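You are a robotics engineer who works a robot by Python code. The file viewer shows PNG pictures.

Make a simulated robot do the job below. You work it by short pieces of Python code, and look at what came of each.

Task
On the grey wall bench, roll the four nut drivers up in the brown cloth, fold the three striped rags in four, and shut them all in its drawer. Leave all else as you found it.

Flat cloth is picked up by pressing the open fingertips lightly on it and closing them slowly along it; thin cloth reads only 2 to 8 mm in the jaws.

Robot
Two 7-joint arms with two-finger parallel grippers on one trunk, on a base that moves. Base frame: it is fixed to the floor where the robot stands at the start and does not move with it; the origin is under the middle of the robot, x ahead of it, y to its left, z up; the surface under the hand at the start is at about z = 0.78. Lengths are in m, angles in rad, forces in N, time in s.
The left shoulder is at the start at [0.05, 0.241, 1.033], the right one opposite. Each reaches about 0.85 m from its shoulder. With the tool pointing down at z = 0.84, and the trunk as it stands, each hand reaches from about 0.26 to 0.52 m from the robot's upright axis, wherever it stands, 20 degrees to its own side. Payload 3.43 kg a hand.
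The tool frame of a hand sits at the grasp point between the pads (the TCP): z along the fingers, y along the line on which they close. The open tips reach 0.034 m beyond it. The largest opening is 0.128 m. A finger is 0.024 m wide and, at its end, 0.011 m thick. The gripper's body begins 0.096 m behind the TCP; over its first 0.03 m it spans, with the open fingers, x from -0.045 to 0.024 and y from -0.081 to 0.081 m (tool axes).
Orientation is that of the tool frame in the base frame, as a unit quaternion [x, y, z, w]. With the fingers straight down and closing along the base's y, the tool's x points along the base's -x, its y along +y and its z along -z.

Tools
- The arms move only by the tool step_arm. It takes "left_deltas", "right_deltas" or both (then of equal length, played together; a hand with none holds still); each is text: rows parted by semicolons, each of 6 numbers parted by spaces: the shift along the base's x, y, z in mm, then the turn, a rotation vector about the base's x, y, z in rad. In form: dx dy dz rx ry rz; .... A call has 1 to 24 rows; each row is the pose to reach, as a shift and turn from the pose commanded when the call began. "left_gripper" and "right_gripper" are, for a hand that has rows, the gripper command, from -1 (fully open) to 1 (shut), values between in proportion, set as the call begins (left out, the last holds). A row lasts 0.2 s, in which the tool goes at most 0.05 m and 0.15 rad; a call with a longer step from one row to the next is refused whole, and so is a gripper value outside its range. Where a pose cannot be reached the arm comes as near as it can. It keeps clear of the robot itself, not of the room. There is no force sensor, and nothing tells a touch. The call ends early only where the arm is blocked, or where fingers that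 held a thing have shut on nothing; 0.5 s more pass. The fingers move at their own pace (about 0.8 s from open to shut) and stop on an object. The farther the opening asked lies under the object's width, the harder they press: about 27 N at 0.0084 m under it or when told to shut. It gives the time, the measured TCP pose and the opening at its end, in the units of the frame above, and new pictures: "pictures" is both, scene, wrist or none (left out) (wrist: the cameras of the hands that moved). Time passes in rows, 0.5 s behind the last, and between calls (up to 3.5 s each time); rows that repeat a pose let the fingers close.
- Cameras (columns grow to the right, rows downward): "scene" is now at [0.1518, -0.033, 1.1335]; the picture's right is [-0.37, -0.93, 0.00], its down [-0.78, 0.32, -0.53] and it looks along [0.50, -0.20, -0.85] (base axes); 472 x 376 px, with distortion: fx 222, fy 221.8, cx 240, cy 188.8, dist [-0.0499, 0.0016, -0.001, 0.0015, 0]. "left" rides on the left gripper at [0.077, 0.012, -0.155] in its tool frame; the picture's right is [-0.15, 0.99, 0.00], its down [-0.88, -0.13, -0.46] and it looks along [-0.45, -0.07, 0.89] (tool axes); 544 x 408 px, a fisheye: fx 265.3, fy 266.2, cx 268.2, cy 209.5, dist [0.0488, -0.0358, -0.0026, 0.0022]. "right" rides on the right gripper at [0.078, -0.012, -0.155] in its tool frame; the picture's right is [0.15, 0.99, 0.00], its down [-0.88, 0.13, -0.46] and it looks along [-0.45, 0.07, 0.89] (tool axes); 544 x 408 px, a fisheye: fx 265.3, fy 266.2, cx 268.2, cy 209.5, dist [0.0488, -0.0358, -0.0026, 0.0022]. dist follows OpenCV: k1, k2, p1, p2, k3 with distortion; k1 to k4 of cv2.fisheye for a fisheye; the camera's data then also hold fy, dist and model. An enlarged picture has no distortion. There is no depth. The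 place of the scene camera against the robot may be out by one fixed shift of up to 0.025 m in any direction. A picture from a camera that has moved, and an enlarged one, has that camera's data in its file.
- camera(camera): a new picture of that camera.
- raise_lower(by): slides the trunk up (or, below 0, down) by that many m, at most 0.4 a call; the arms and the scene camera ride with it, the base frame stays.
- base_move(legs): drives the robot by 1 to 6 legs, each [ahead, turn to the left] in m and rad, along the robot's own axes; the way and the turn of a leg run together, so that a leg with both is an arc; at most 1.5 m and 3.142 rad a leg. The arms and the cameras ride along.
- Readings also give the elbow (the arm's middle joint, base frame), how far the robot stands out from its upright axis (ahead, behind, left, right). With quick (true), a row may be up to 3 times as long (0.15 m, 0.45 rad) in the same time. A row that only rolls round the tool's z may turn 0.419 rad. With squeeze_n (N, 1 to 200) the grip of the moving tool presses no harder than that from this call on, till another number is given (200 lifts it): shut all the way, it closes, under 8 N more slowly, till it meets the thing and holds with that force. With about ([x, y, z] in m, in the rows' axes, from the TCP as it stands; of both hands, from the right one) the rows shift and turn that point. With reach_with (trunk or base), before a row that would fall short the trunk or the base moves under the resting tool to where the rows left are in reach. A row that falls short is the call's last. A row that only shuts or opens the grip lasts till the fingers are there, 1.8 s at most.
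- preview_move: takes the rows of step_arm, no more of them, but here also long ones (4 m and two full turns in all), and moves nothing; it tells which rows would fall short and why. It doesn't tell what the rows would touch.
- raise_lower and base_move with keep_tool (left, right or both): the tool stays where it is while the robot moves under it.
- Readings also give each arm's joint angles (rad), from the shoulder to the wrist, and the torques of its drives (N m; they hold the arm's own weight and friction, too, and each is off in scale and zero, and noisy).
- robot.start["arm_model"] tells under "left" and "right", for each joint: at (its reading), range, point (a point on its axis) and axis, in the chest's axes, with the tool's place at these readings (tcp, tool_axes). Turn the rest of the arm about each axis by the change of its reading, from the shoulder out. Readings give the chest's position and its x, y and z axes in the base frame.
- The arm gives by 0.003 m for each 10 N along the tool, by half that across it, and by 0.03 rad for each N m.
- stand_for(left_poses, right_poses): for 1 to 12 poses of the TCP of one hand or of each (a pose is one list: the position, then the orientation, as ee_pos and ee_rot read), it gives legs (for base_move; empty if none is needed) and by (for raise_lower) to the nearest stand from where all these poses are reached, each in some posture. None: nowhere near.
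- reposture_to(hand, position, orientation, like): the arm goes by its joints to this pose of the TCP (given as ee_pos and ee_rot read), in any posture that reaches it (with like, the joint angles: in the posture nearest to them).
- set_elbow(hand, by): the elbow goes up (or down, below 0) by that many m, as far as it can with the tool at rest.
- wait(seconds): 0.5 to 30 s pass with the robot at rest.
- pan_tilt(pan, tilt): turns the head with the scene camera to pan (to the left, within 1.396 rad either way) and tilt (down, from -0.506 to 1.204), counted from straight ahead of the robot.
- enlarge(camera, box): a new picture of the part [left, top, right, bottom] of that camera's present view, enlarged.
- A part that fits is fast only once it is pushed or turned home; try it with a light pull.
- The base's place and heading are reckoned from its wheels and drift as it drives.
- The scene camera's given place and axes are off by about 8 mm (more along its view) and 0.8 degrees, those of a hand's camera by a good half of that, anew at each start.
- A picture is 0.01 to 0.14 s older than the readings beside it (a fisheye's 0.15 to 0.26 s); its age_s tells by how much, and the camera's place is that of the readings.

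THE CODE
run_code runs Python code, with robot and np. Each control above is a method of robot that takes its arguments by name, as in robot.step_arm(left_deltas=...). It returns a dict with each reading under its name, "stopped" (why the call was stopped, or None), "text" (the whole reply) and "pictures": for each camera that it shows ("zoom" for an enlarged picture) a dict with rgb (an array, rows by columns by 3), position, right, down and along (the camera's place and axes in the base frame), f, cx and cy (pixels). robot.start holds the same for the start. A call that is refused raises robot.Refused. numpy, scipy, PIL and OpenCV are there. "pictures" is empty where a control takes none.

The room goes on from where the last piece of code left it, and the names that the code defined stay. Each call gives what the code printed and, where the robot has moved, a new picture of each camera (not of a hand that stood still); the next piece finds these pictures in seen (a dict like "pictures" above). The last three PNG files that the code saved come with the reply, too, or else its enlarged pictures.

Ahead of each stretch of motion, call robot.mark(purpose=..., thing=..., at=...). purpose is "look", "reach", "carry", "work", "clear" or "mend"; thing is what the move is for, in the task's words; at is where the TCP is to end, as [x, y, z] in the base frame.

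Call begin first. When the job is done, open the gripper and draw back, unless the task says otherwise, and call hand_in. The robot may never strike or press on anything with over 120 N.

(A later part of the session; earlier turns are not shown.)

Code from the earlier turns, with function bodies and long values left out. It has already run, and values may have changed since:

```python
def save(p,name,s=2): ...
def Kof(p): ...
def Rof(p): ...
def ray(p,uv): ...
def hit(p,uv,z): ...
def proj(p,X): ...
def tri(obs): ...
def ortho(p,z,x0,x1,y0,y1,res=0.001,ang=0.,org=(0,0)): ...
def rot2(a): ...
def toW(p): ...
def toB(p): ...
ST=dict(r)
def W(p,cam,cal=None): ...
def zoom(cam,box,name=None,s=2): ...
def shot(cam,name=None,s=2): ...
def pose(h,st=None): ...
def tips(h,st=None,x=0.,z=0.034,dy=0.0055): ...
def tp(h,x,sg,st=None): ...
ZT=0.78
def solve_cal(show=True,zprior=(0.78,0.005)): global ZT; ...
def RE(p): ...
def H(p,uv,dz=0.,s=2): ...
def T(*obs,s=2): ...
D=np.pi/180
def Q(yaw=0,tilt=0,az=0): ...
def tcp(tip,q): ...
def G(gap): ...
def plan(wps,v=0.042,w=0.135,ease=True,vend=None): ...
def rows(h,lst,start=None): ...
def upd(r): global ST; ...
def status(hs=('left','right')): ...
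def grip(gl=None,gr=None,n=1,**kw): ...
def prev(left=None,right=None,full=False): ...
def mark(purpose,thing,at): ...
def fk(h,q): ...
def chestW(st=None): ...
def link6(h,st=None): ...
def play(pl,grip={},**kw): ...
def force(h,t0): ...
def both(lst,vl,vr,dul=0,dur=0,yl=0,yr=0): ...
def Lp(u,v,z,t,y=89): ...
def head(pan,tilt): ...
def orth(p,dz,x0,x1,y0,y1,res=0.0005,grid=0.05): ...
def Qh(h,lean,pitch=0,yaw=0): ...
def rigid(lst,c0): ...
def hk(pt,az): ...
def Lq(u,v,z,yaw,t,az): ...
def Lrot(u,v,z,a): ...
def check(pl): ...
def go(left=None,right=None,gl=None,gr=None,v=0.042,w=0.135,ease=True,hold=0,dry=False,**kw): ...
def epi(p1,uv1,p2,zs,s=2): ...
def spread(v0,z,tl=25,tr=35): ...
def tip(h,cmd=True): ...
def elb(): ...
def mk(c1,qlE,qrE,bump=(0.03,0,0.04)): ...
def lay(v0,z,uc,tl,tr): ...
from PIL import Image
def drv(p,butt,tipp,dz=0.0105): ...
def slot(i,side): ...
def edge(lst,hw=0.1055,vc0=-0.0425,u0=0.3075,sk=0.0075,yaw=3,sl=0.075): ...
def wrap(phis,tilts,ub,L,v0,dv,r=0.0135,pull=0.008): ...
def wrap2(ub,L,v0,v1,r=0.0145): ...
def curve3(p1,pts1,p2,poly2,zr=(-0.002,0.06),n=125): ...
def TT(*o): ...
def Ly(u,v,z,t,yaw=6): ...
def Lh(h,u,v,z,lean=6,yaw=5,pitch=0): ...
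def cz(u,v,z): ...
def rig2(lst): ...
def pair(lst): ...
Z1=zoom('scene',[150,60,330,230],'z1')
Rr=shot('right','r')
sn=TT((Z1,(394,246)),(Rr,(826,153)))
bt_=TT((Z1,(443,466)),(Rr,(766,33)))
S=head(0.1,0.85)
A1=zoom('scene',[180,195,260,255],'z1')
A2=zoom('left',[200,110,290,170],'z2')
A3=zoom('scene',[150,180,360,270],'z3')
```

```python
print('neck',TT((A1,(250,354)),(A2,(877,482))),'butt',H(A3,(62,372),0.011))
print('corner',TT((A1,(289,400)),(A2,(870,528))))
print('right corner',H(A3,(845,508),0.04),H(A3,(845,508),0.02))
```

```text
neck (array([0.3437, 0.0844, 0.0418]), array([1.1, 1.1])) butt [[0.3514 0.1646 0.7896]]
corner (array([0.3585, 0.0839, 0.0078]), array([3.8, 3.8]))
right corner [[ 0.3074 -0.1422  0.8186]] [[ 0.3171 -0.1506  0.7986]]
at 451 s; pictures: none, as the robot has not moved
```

```python
def pair2(lst):
    L=[];Rr=[]
    for u,vc,z,t,hw,du in lst:
        q=Q(0,t,0);L.append((tcp([u+du,vc+hw,ZT+z],q),q));Rr.append((tcp([u-du,vc-hw,ZT+z],q),q))
    return dict(left=L,right=Rr)
go(**pair2([(0.365,-0.03,0.288,5,0.113,0),(0.435,-0.03,0.225,5,0.113,0.003),(0.52,-0.03,0.125,5,0.113,0.005),(0.575,-0.03,0.05,5,0.113,0.006),(0.595,-0.03,0.014,5,0.113,0.006)]),v=0.03)
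status();elb()
S=head(0,0.85);Zs=zoom('scene',[120,110,380,290],'z1')
im=orth(Zs,0.003,0.25,0.68,-0.25,0.32,res=0.0006);Image.fromarray(im).save('o.png')
```

```text
left pos [0.5985 0.0832 0.8262] err mm [ 0.5  0.2 -0.2] rot err 0.005 gap 0.0014 q [1.798, 0.058, -2.04, 0.77, -1.131, 1.361, -2.508]
right pos [ 0.5865 -0.143   0.8256] err mm [ 0.4  0.  -0.8] rot err 0.004 gap 0.0022 q [1.798, 0.29, -1.941, 1.007, -1.279, 1.37, -2.475]
t 454.6 chest z 1.0319
elbows [0.3252 0.2433 1.093 ] [ 0.3175 -0.3097  1.093 ]
at 456 s; pictures: scene, right, left, z1.png, o.png
```

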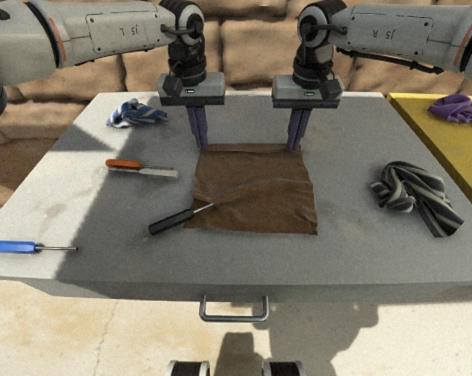

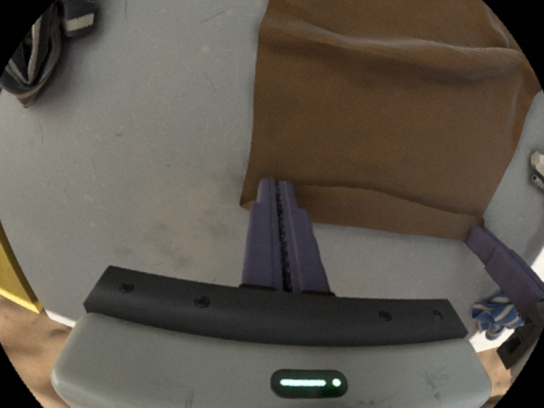

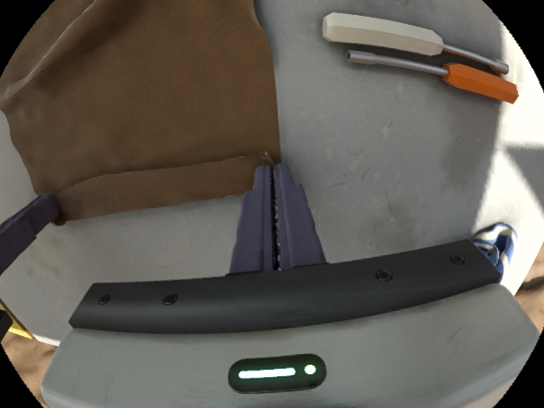

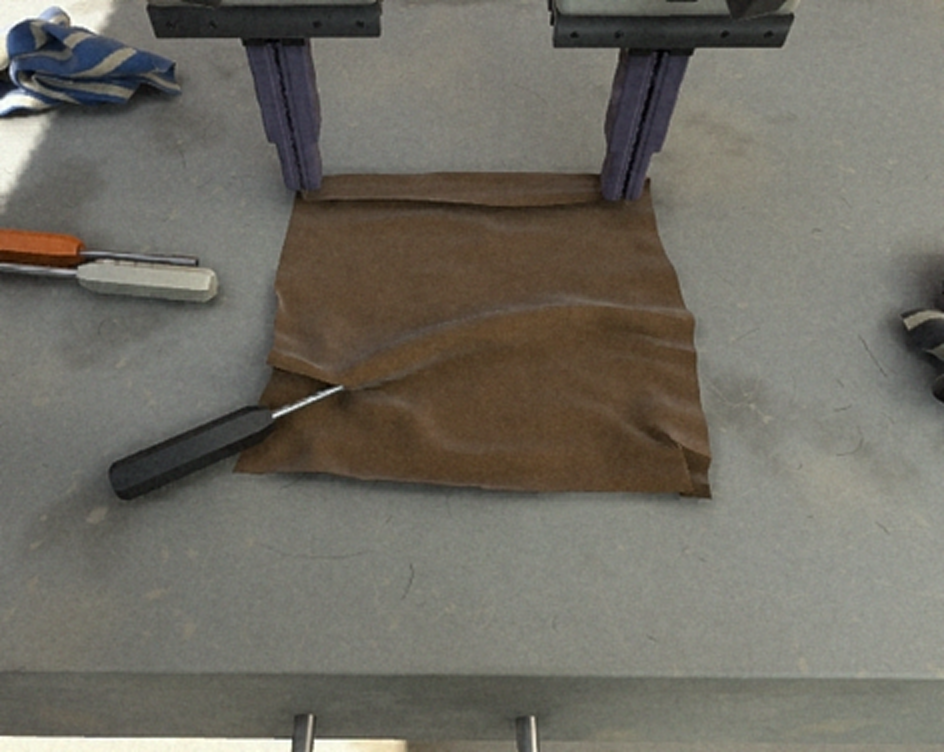

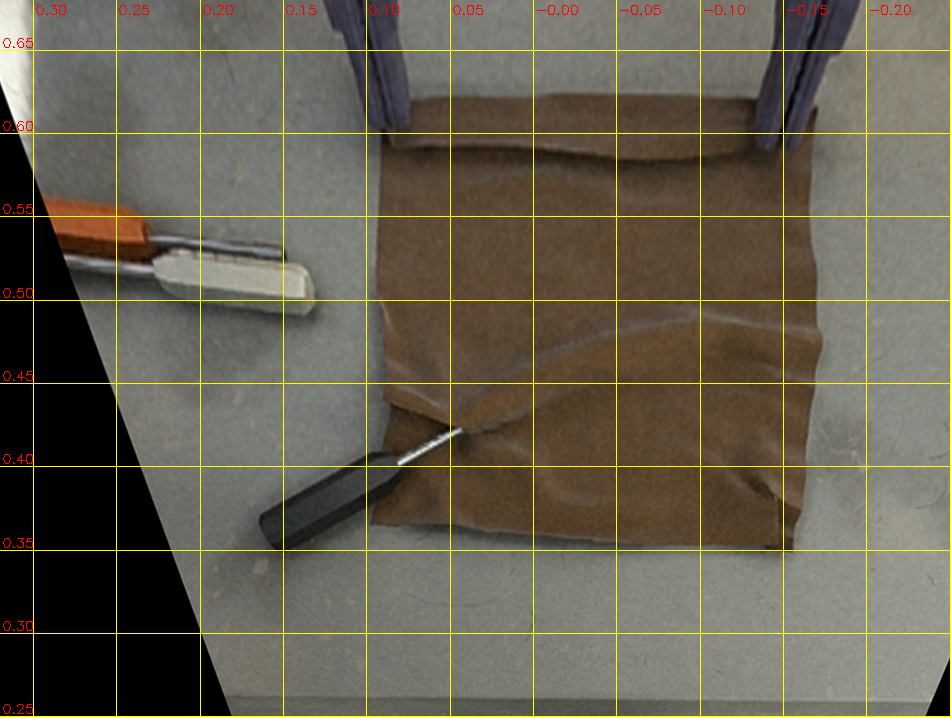

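```python
kn=H(Zs,(274,414),0.012).ravel();ks=H(Zs,(344,387),0.012).ravel();kb=H(Zs,(117,480),0.011).ravel()
kd=(kn-kb)[:2];kd/=np.linalg.norm(kd);azk=np.degrees(np.arctan2(kd[1],kd[0]));print(kb,kn,ks,azk)
kg=kn[:2]-kd*0.032
def Lt(p,z,az,lean):  # hand over a driver that points to azimuth az, leaning back over the butt
    q=Q(az+180,lean,az);return (tcp([p[0],p[1],ZT+z],q),q)
mark('mend','black nut driver, caught in the brown cloth',[kg[0],kg[1],ZT+0.04])
grip(gl=0.026,gr=0.026)
Lw=[Lq(0.598,0.085,0.05,2,5,0),Lq(0.49,0.13,0.085,60,8,-40),Lt(kg-kd*0.012,0.045,azk,18)]
Rw=[Lq(0.586,-0.143,0.05,0,5,0),Lq(0.55,-0.07,0.06,0,15,70),Lq(0.505,0.025,0.03,0,30,90)]
go(left=Lw[:1],right=Rw[:1],v=0.03,ease=False)
go(left=Lw[1:],right=Rw[1:],gl=0.04,gr=0.0,w=0.145)
status();elb()
Zl=zoom('left',[180,20,360,260],'z2');Zs=zoom('scene',[120,110,380,290],'z1')
```

```text
[0.356  0.1549 0.7896] [0.3969 0.0783 0.7906] [0.4155 0.0408 0.7906] -61.924414461642186
left pos [0.3707 0.1263 0.8559] err mm [-0.6 -0.  -0. ] rot err 0.003 gap 0.0396 q [2.278, 0.763, -2.211, 2.157, -1.236, 0.909, 0.101]
right pos [0.505  0.0078 0.8376] err mm [-0.  -0.2 -0.4] rot err 0.001 gap 0.0 q [1.705, 0.394, -1.749, 1.351, -1.077, 1.066, -2.307]
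t 461.0 chest z 1.0315
elbows [0.2069 0.4452 1.175 ] [ 0.3128 -0.3399  1.067 ]
at 461 s; pictures: scene, right, left, z2.png, z1.png
```

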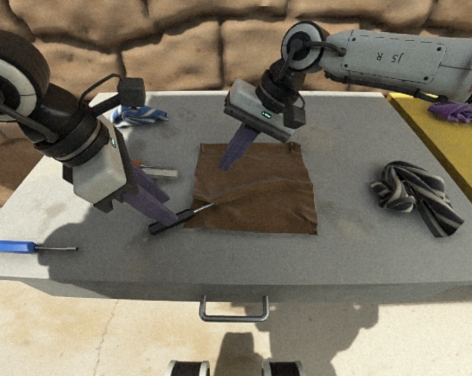

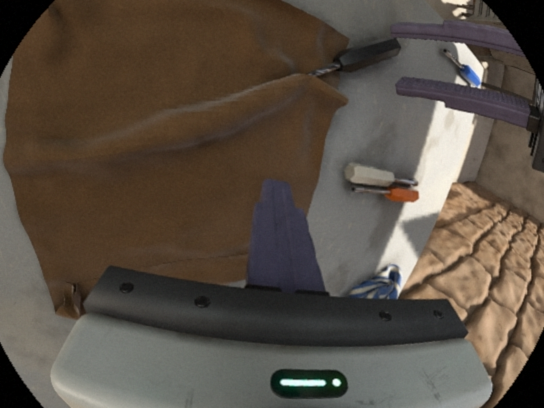

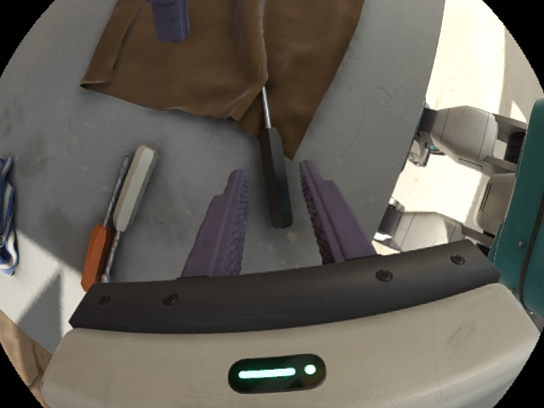

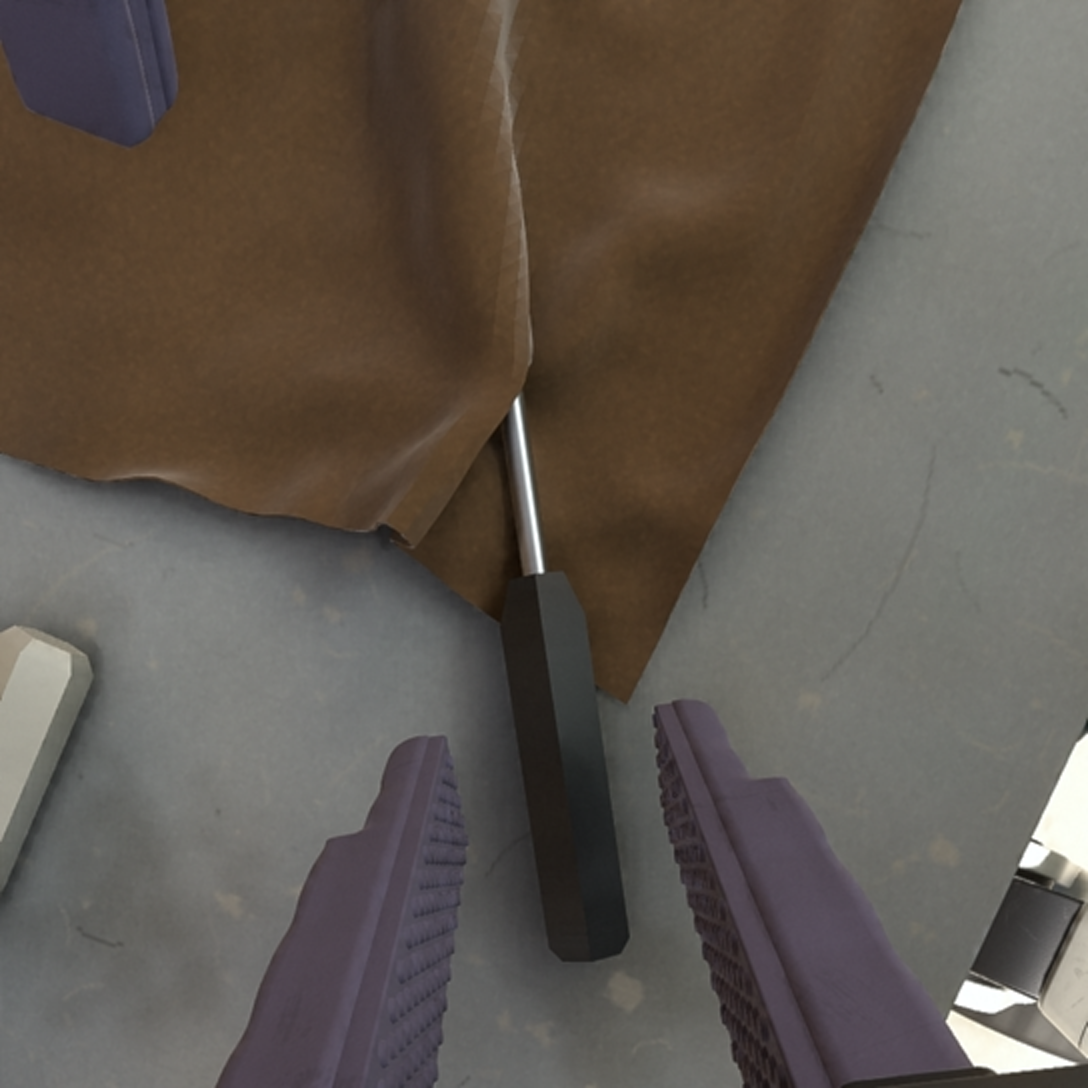

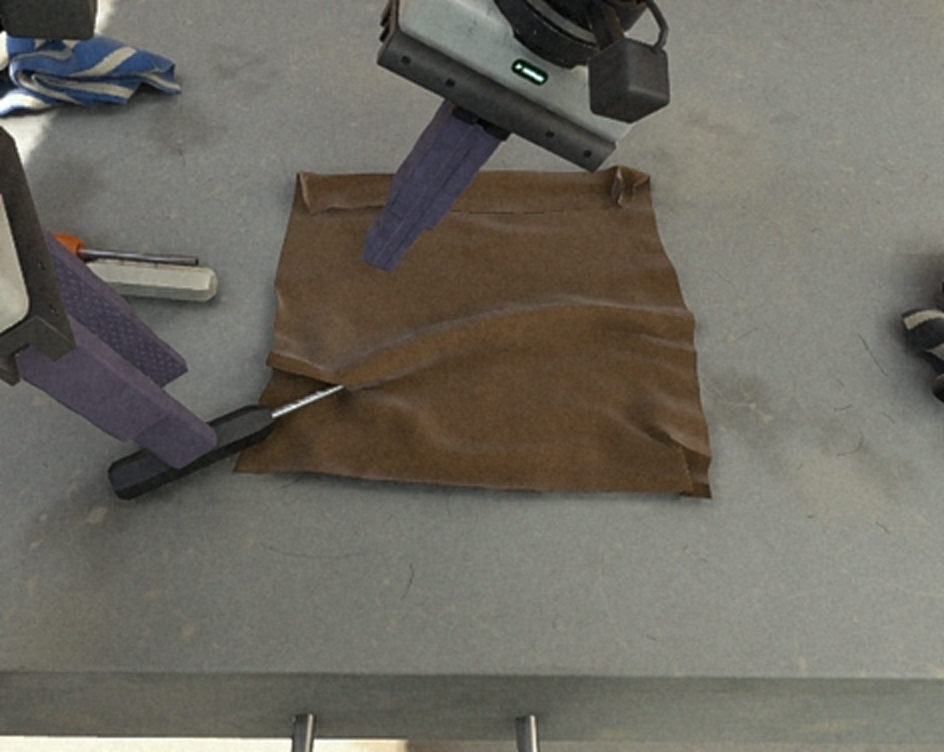

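```python
kg=kn[:2]-kd*0.043
go(left=[Lt(kg,0.007,azk,18)],right=[Lq(0.503,0.042,0.0025,0,30,90)],v=0.02,gl=0.036)
grip(gl=0,squeeze_n=200)
status()
sn=ks[:2].copy(); Ls=np.linalg.norm(sn-kg)
def kp(u,az,z=0.009,ex=0): 
    d=np.array([np.cos(az*D),np.sin(az*D)]);return Lt(np.array([u,sn[1]])-d*(Ls-ex),z,az,18)
go(left=[kp(sn[0]-0.004,-78,0.01,0.003),kp(sn[0]-0.012,-93,0.01,0.006),kp(sn[0]-0.03,-93,0.01,0.006)],v=0.015)
status()
Zl=zoom('left',[180,20,360,260],'z2');Zs=zoom('scene',[140,150,340,290],'z1')
```

```text
left pos [0.3707 0.1253 0.8181] err mm [-1.  -0.2  0.2] rot err 0.002 gap 0.0216 q [2.159, 0.763, -2.21, 2.169, -1.381, 0.867, 0.169]
right pos [0.5034 0.0244 0.8154] err mm [ 0.4 -0.6  4.9] rot err 0.004 gap 0.0 q [1.667, 0.354, -1.763, 1.337, -1.105, 1.018, -2.293]
t 462.8 chest z 1.0314
left pos [0.3899 0.1296 0.8213] err mm [-0.3 -0.3  0.4] rot err 0.002 gap 0.0216 q [2.014, 0.768, -2.077, 1.948, -1.147, 1.03, -0.635]
right pos [0.5032 0.0248 0.8154] err mm [ 0.2 -0.2  4.9] rot err 0.003 gap 0.0 q [1.665, 0.353, -1.765, 1.335, -1.103, 1.018, -2.295]
t 464.8 chest z 1.0324
at 465 s; pictures: scene, right, left, z2.png, z1.png
```

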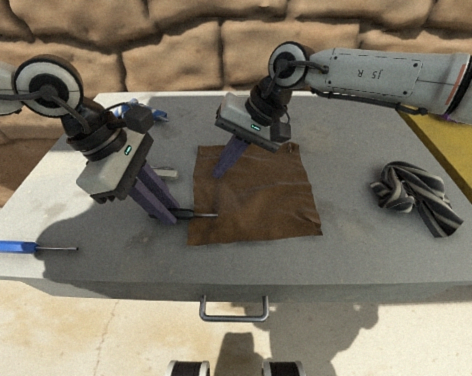

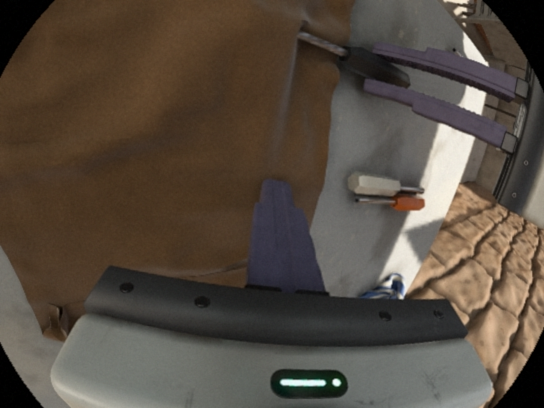

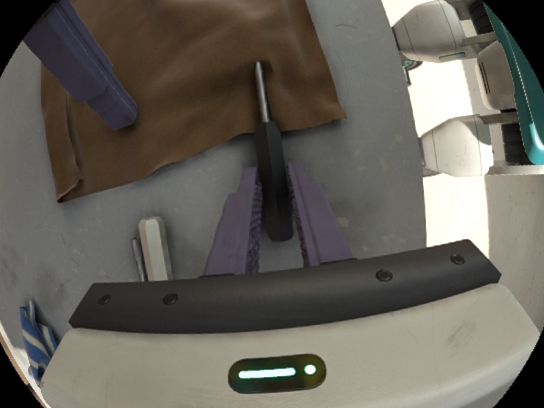

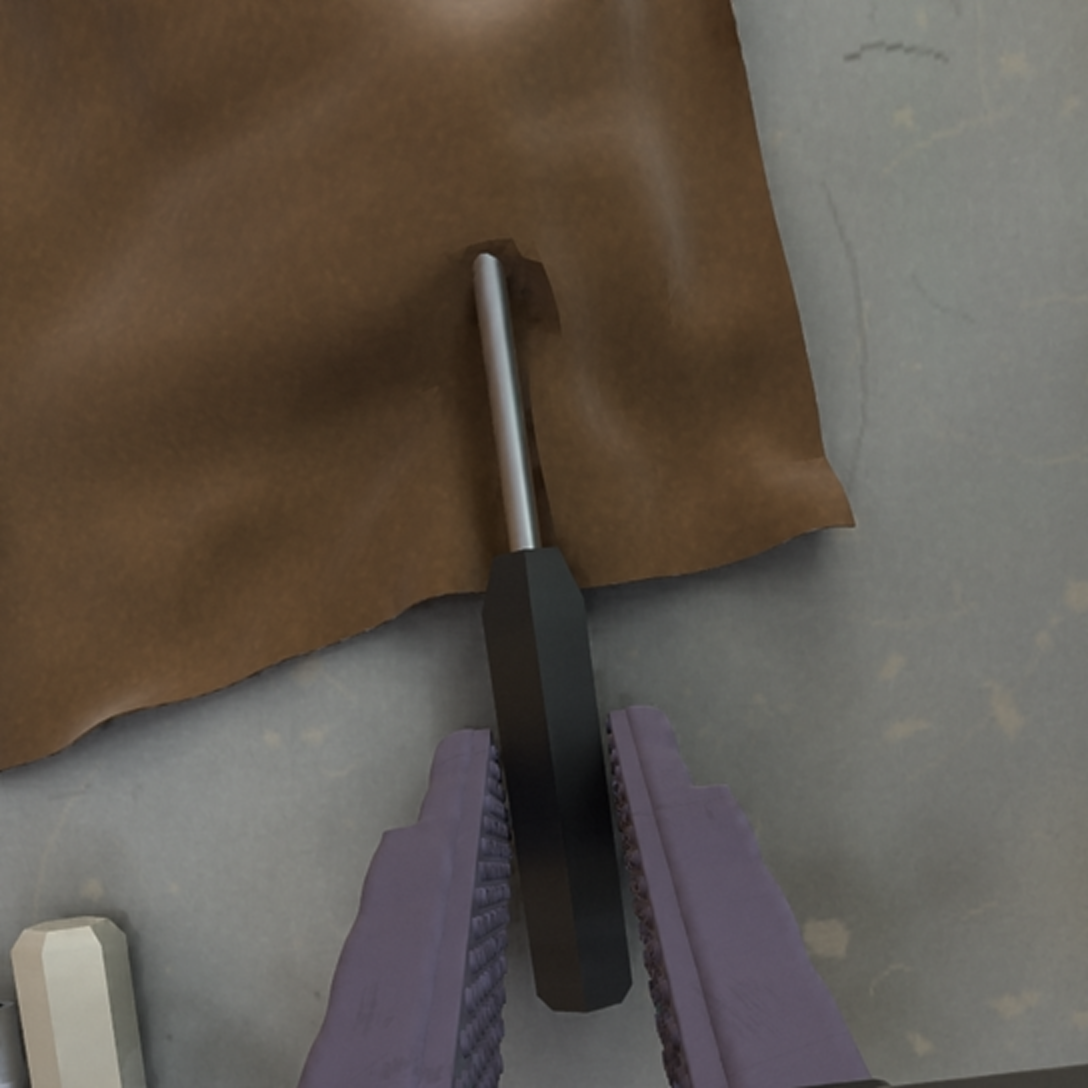

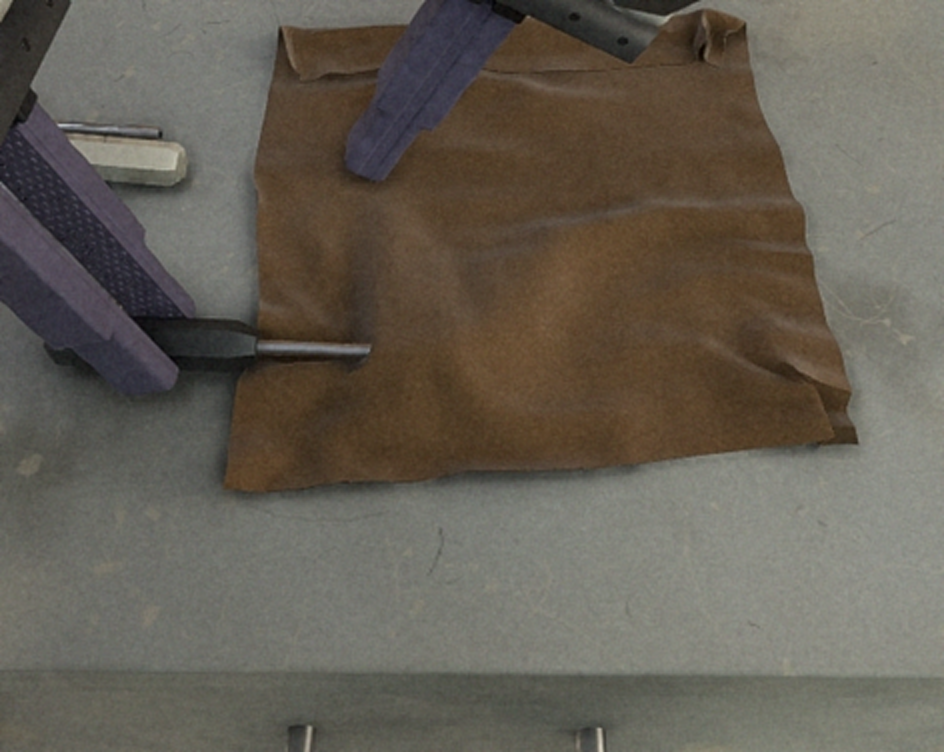

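```python
go(left=[kp(sn[0]-0.045,-93,0.01,0.006)],v=0.008)
status();print(ST['left_joint torques'])
Zl=zoom('left',[180,20,360,260],'z2');Zs=zoom('scene',[140,150,340,290],'z1')
```

```text
left pos [0.3747 0.1298 0.8211] err mm [-0.5 -0.2  0.2] rot err 0.006 gap 0.0216 q [2.03, 0.792, -2.082, 2.012, -1.171, 1.019, -0.586]
right pos [0.5032 0.0248 0.8154] err mm [ 0.2 -0.2  4.9] rot err 0.003 gap 0.0 q [1.665, 0.353, -1.763, 1.333, -1.103, 1.019, -2.295]
t 466.0 chest z 1.0324
[11.0, -1.45, 5.61, -0.81, 0.36, -0.19, 0.0]
at 466 s; pictures: scene, left, z2.png, z1.png
```

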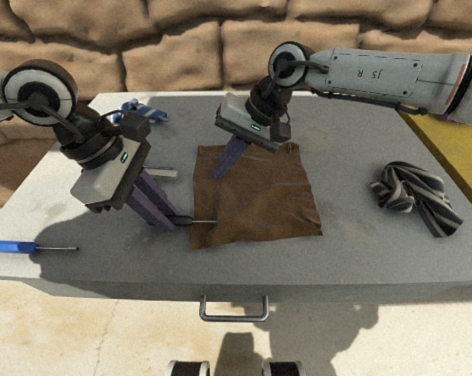

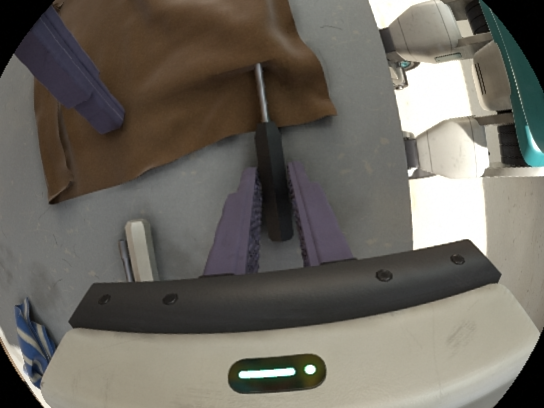

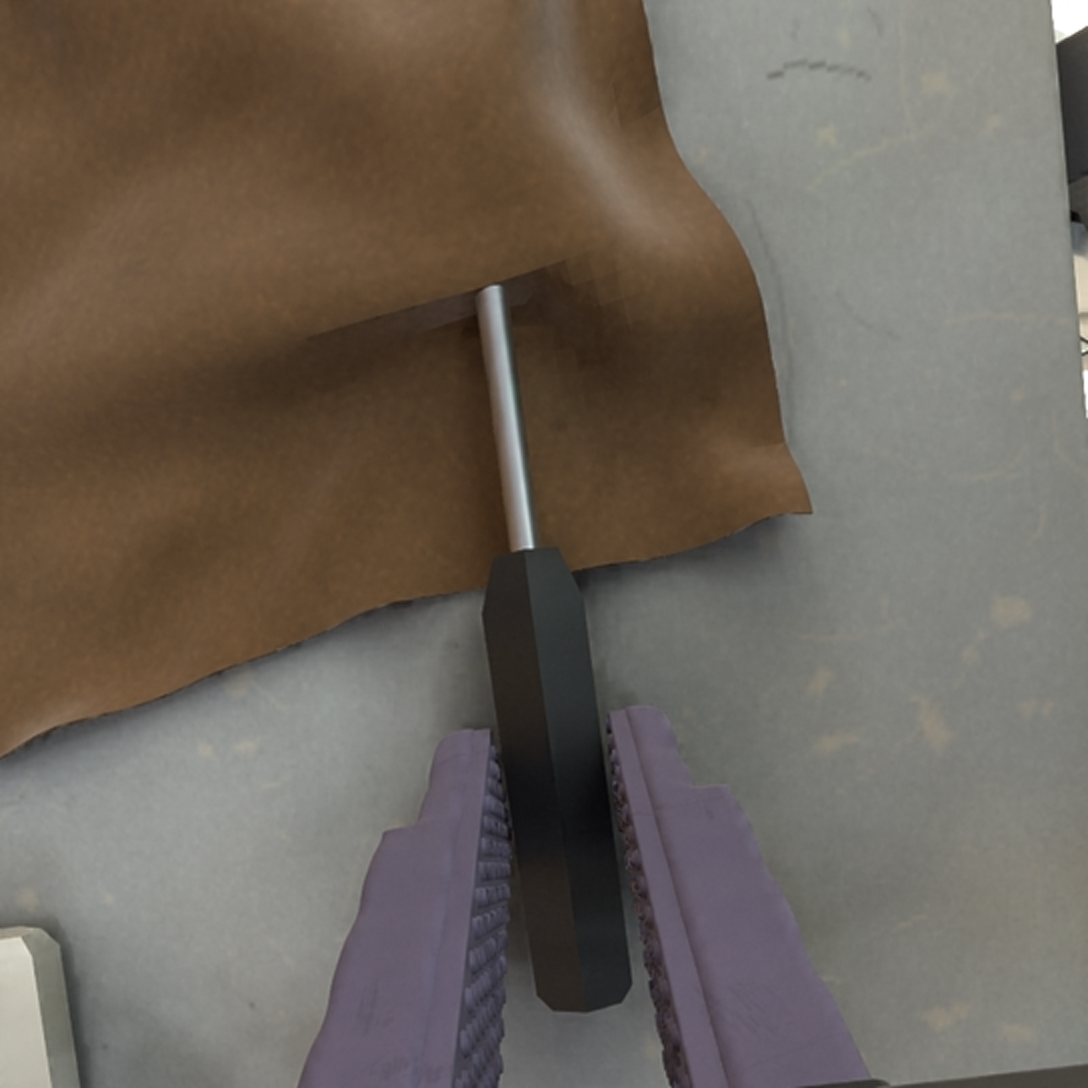

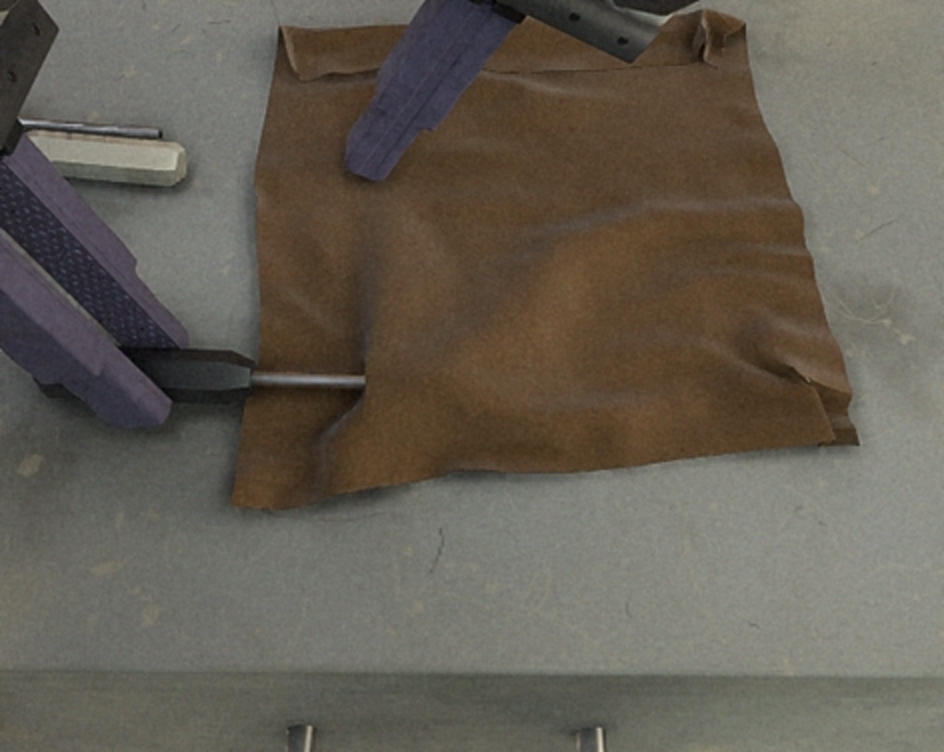

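```python
go(left=[kp(sn[0]-0.115,-93,0.01,0.006)],v=0.01)
status()
Zl=zoom('left',[180,20,360,260],'z2');Zs=zoom('scene',[140,150,340,290],'z1')
```

```text
left pos [0.3045 0.1298 0.8215] err mm [-0.7 -0.2  0.6] rot err 0.002 gap 0.0216 q [2.114, 0.881, -2.122, 2.279, -1.257, 0.977, -0.405]
right pos [0.503  0.0251 0.8154] err mm [-0.   0.1  4.9] rot err 0.005 gap 0.0 q [1.665, 0.351, -1.763, 1.333, -1.101, 1.019, -2.295]
t 468.2 chest z 1.0318
at 468 s; pictures: scene, left, z2.png, z1.png
```

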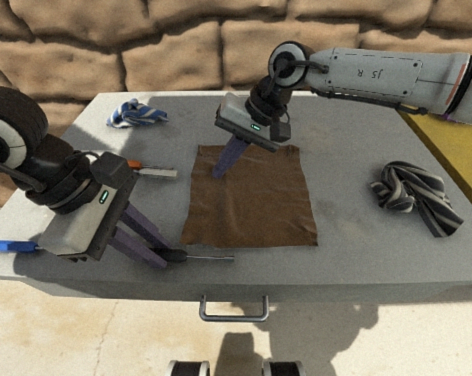

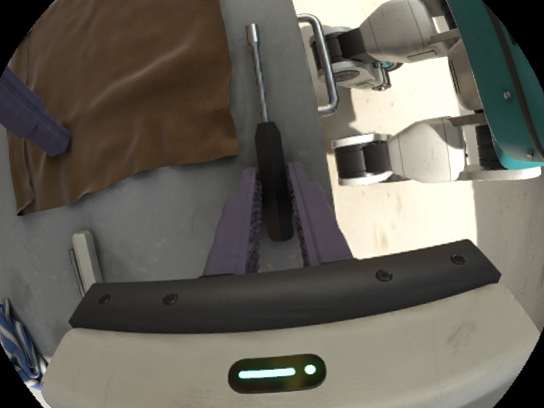

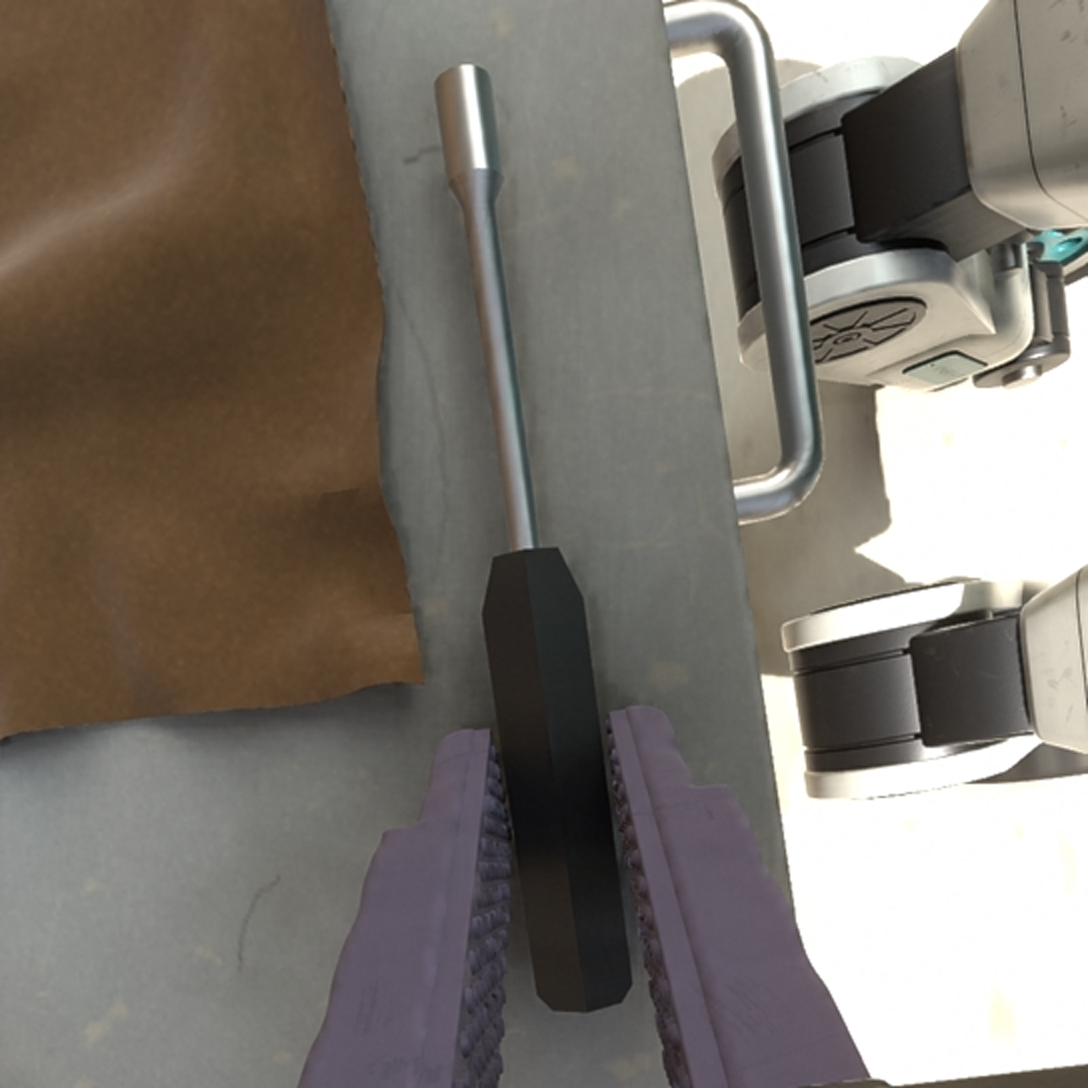

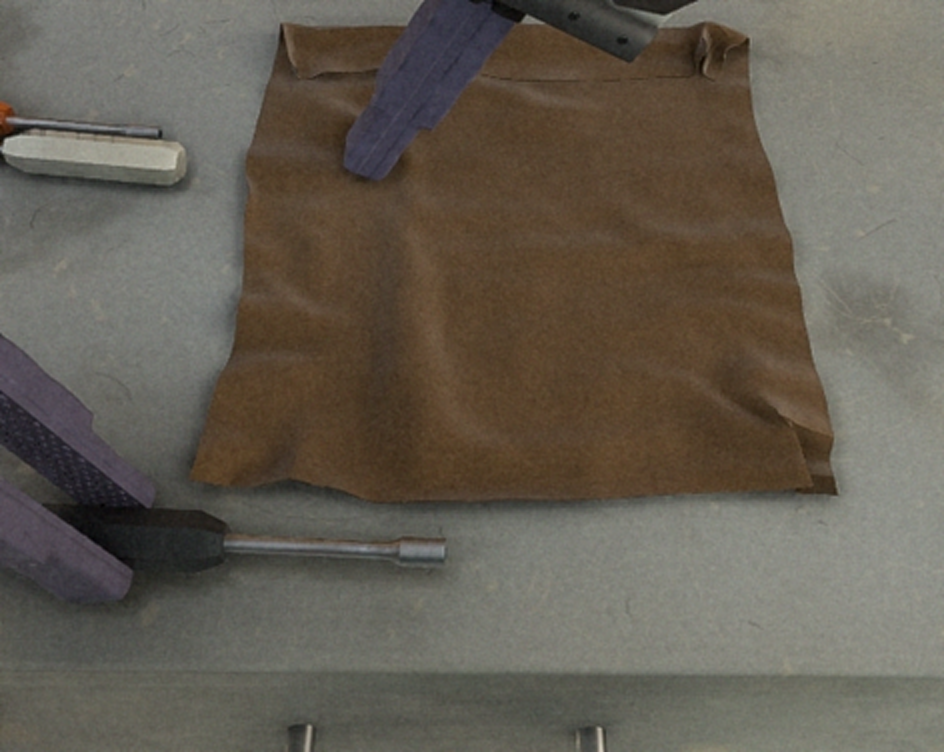

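```python
mark('clear','brown cloth',[0.36,-0.25,ZT+0.12])
go(right=[Lq(0.503,0.025,0.035,0,28,90),Lq(0.44,-0.14,0.08,0,12,90),Lq(0.365,-0.255,0.085,0,0,90)],gr=0.04)
Zs=zoom('scene',[90,120,350,280],'z1')
im=orth(Zs,0.002,0.28,0.66,-0.22,0.34,res=0.0005);Image.fromarray(im).save('o.png')
```

```text
at 471 s; pictures: scene, right, z1.png, o.png
```

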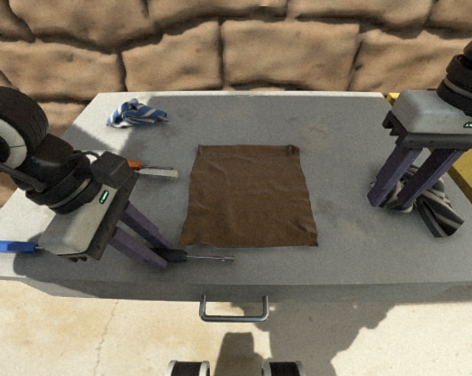

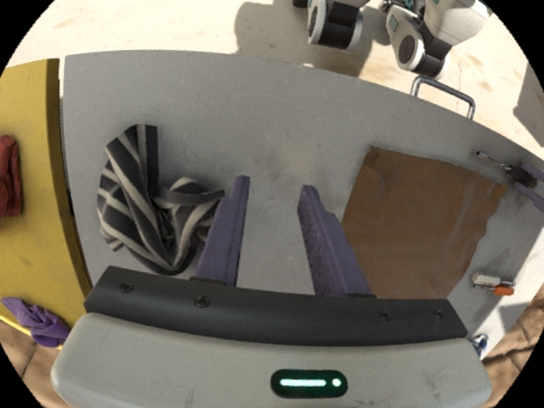

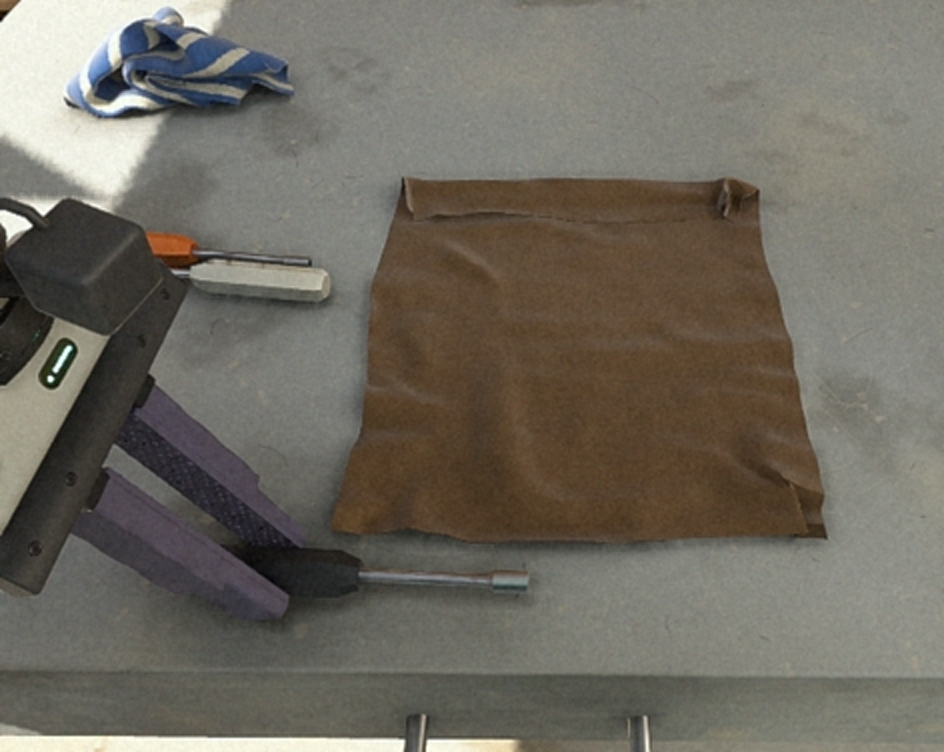

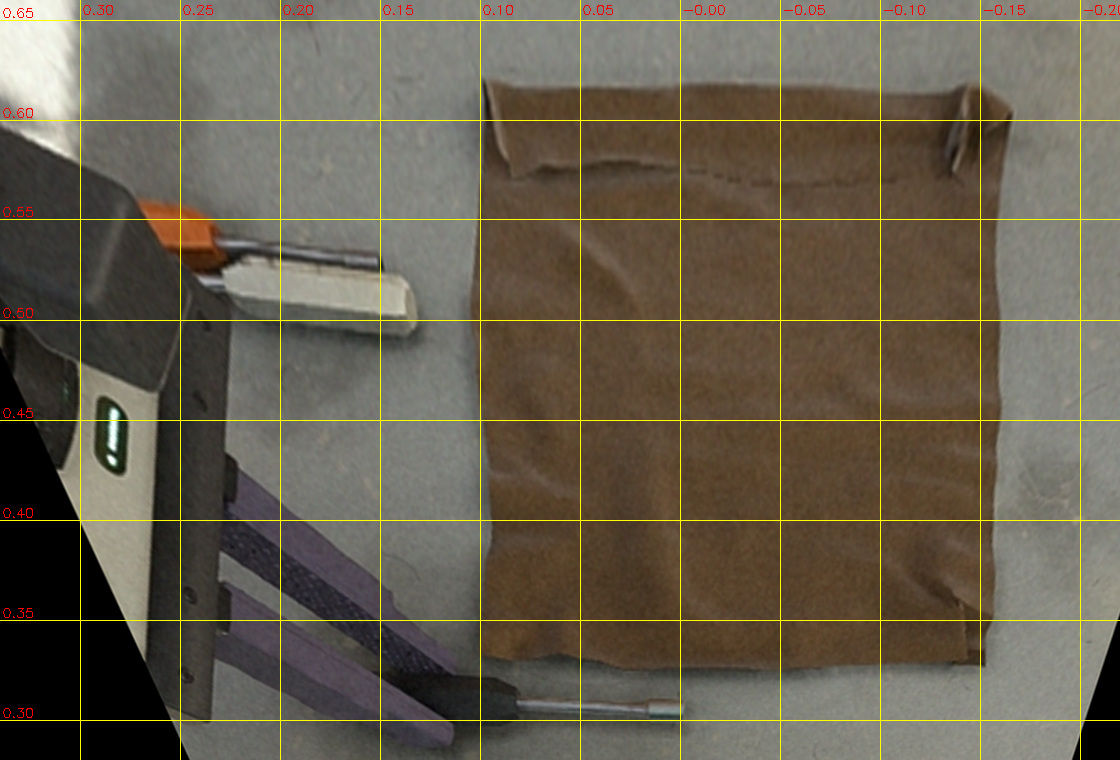

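```python
UF,UN,VB=0.4565,0.431,0.055
mark('carry','black nut driver onto the brown cloth',[UF,VB-0.045,ZT+0.04])
go(left=[Lt((0.33,0.10),0.035,-92,18),Lt((0.42,0.03),0.04,-90,18),Lt((UF,VB-0.045),0.025,-90,18),Lt((UF,VB-0.045),0.0085,-90,18)],v=[0.035,0.045,0.035,0.015])
status(['left'])
grip(gl=0.032)
mark('reach','blue nut driver',[0.315,0.344,ZT+0.04])
go(left=[Lt((UF,VB-0.035),0.045,-90,15),Lt((0.38,0.2),0.07,-90,5),Lt((0.315,0.344),0.04,-90,0)],v=[0.035,0.048,0.045],gl=0.03)
status(['left'])
Zl=zoom('left',[200,40,340,280],'z2');Zs=zoom('scene',[180,160,300,215],'z1')
```

```text
left pos [0.4568 0.0201 0.82  ] err mm [ 0.3 -0.4  0.6] rot err 0.004 gap 0.0216 q [1.897, 0.375, -1.981, 1.559, -1.077, 1.033, -0.565]
t 472.5 chest z 1.0309
left pos [0.3145 0.3441 0.853 ] err mm [-0.5  0.1  0.4] rot err 0.007 gap 0.0295 q [2.339, 1.356, -2.199, 2.183, -1.372, 1.583, -0.794]
t 475.6 chest z 1.0316
at 476 s; pictures: scene, left, z2.png, z1.png
```

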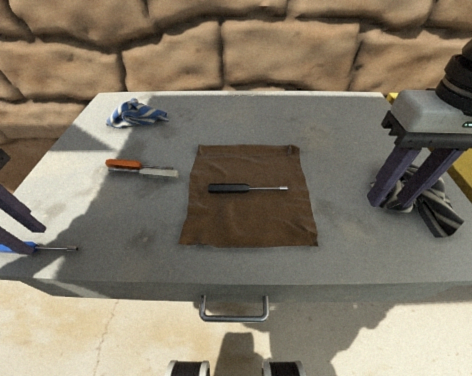

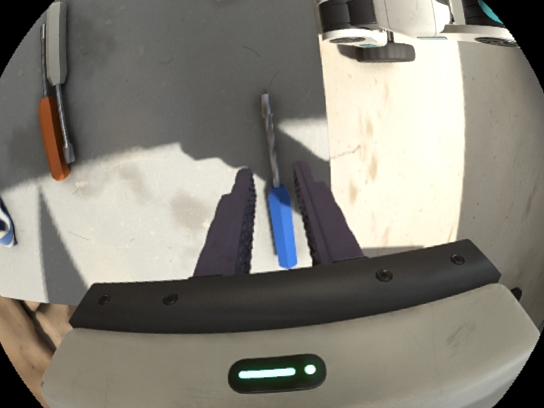

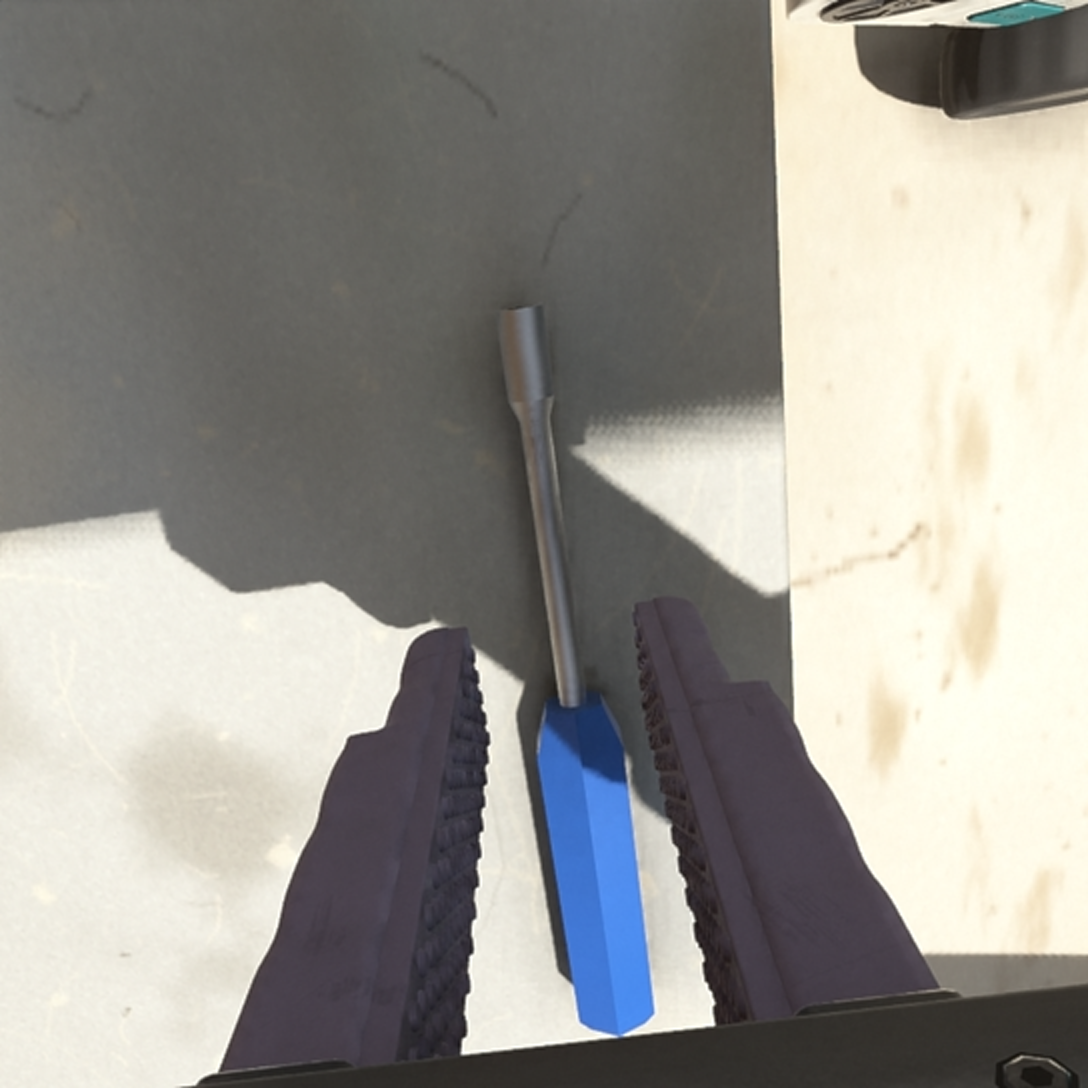

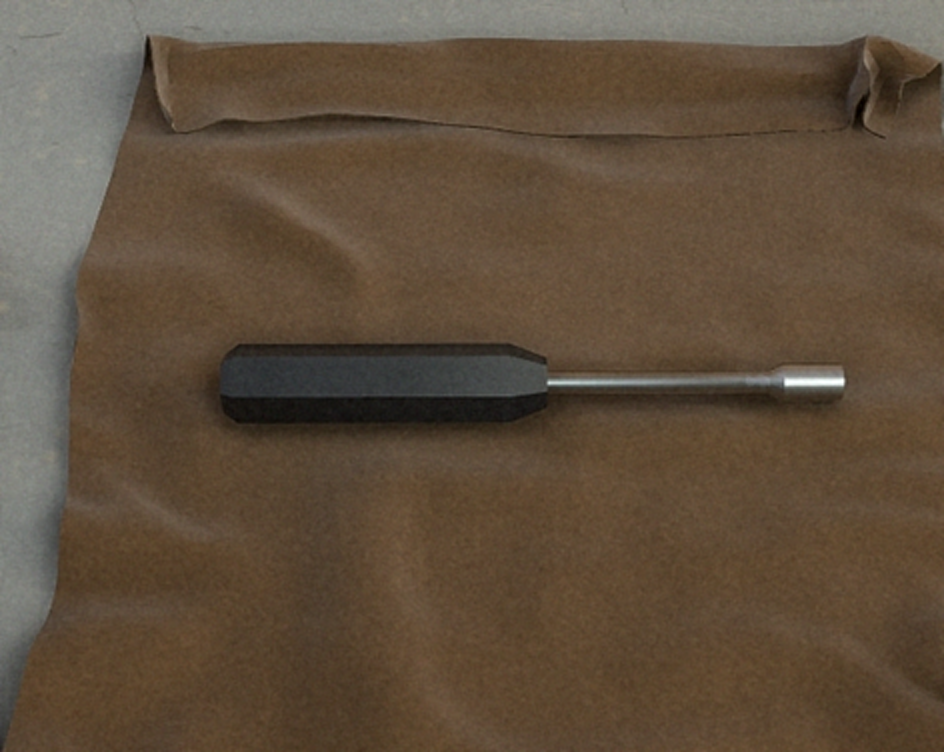

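```python
bn=H(Zl,(572,704),0.0108).ravel();btp=H(Zl,(521,310),0.0108).ravel();bd=(btp-bn)[:2];bd/=np.linalg.norm(bd);azb=np.degrees(np.arctan2(bd[1],bd[0]));print(bn,btp,azb)
k_b=H(Zs,(221,384),0.012).ravel();k_n=H(Zs,(548,383),0.012).ravel();k_t=H(Zs,(845,382),0.012).ravel();print(k_b,k_n,k_t)
g=bn[:2]+bd*0.016
go(left=[Lt(g,0.004,azb,0)],v=0.022,gl=0.024)
grip(gl=0,squeeze_n=200);print(ST['left_finger_gap'])
UM=k_n[0];VN=k_n[1];UN=UM-0.0225
mark('carry','blue nut driver onto the brown cloth',[UN,VN-0.016,ZT+0.04])
go(left=[Lt(g+[0.005,-0.01],0.035,azb,0),Lt((0.39,0.12),0.045,-90,0),Lt((UN-0.003,VN-0.016),0.03,-90,0)],v=[0.03,0.045,0.035])
status(['left'])
Zs=zoom('scene',[180,155,300,225],'z1');Zl=zoom('left',[200,40,340,280],'z2')
```

```text
[0.3139 0.3644 0.7894] [0.3127 0.2848 0.7894] -90.81081716821066
[0.4556 0.0564 0.7906] [ 0.4557 -0.0323  0.7906] [ 0.4557 -0.1128  0.7906]
0.014
left pos [ 0.4301 -0.0483  0.8424] err mm [-0.  -0.  -0.2] rot err 0.005 gap 0.014 q [1.923, -0.005, -1.894, 1.328, -1.143, 1.365, -0.346]
t 480.5 chest z 1.0316
at 480 s; pictures: scene, left, z1.png, z2.png
```

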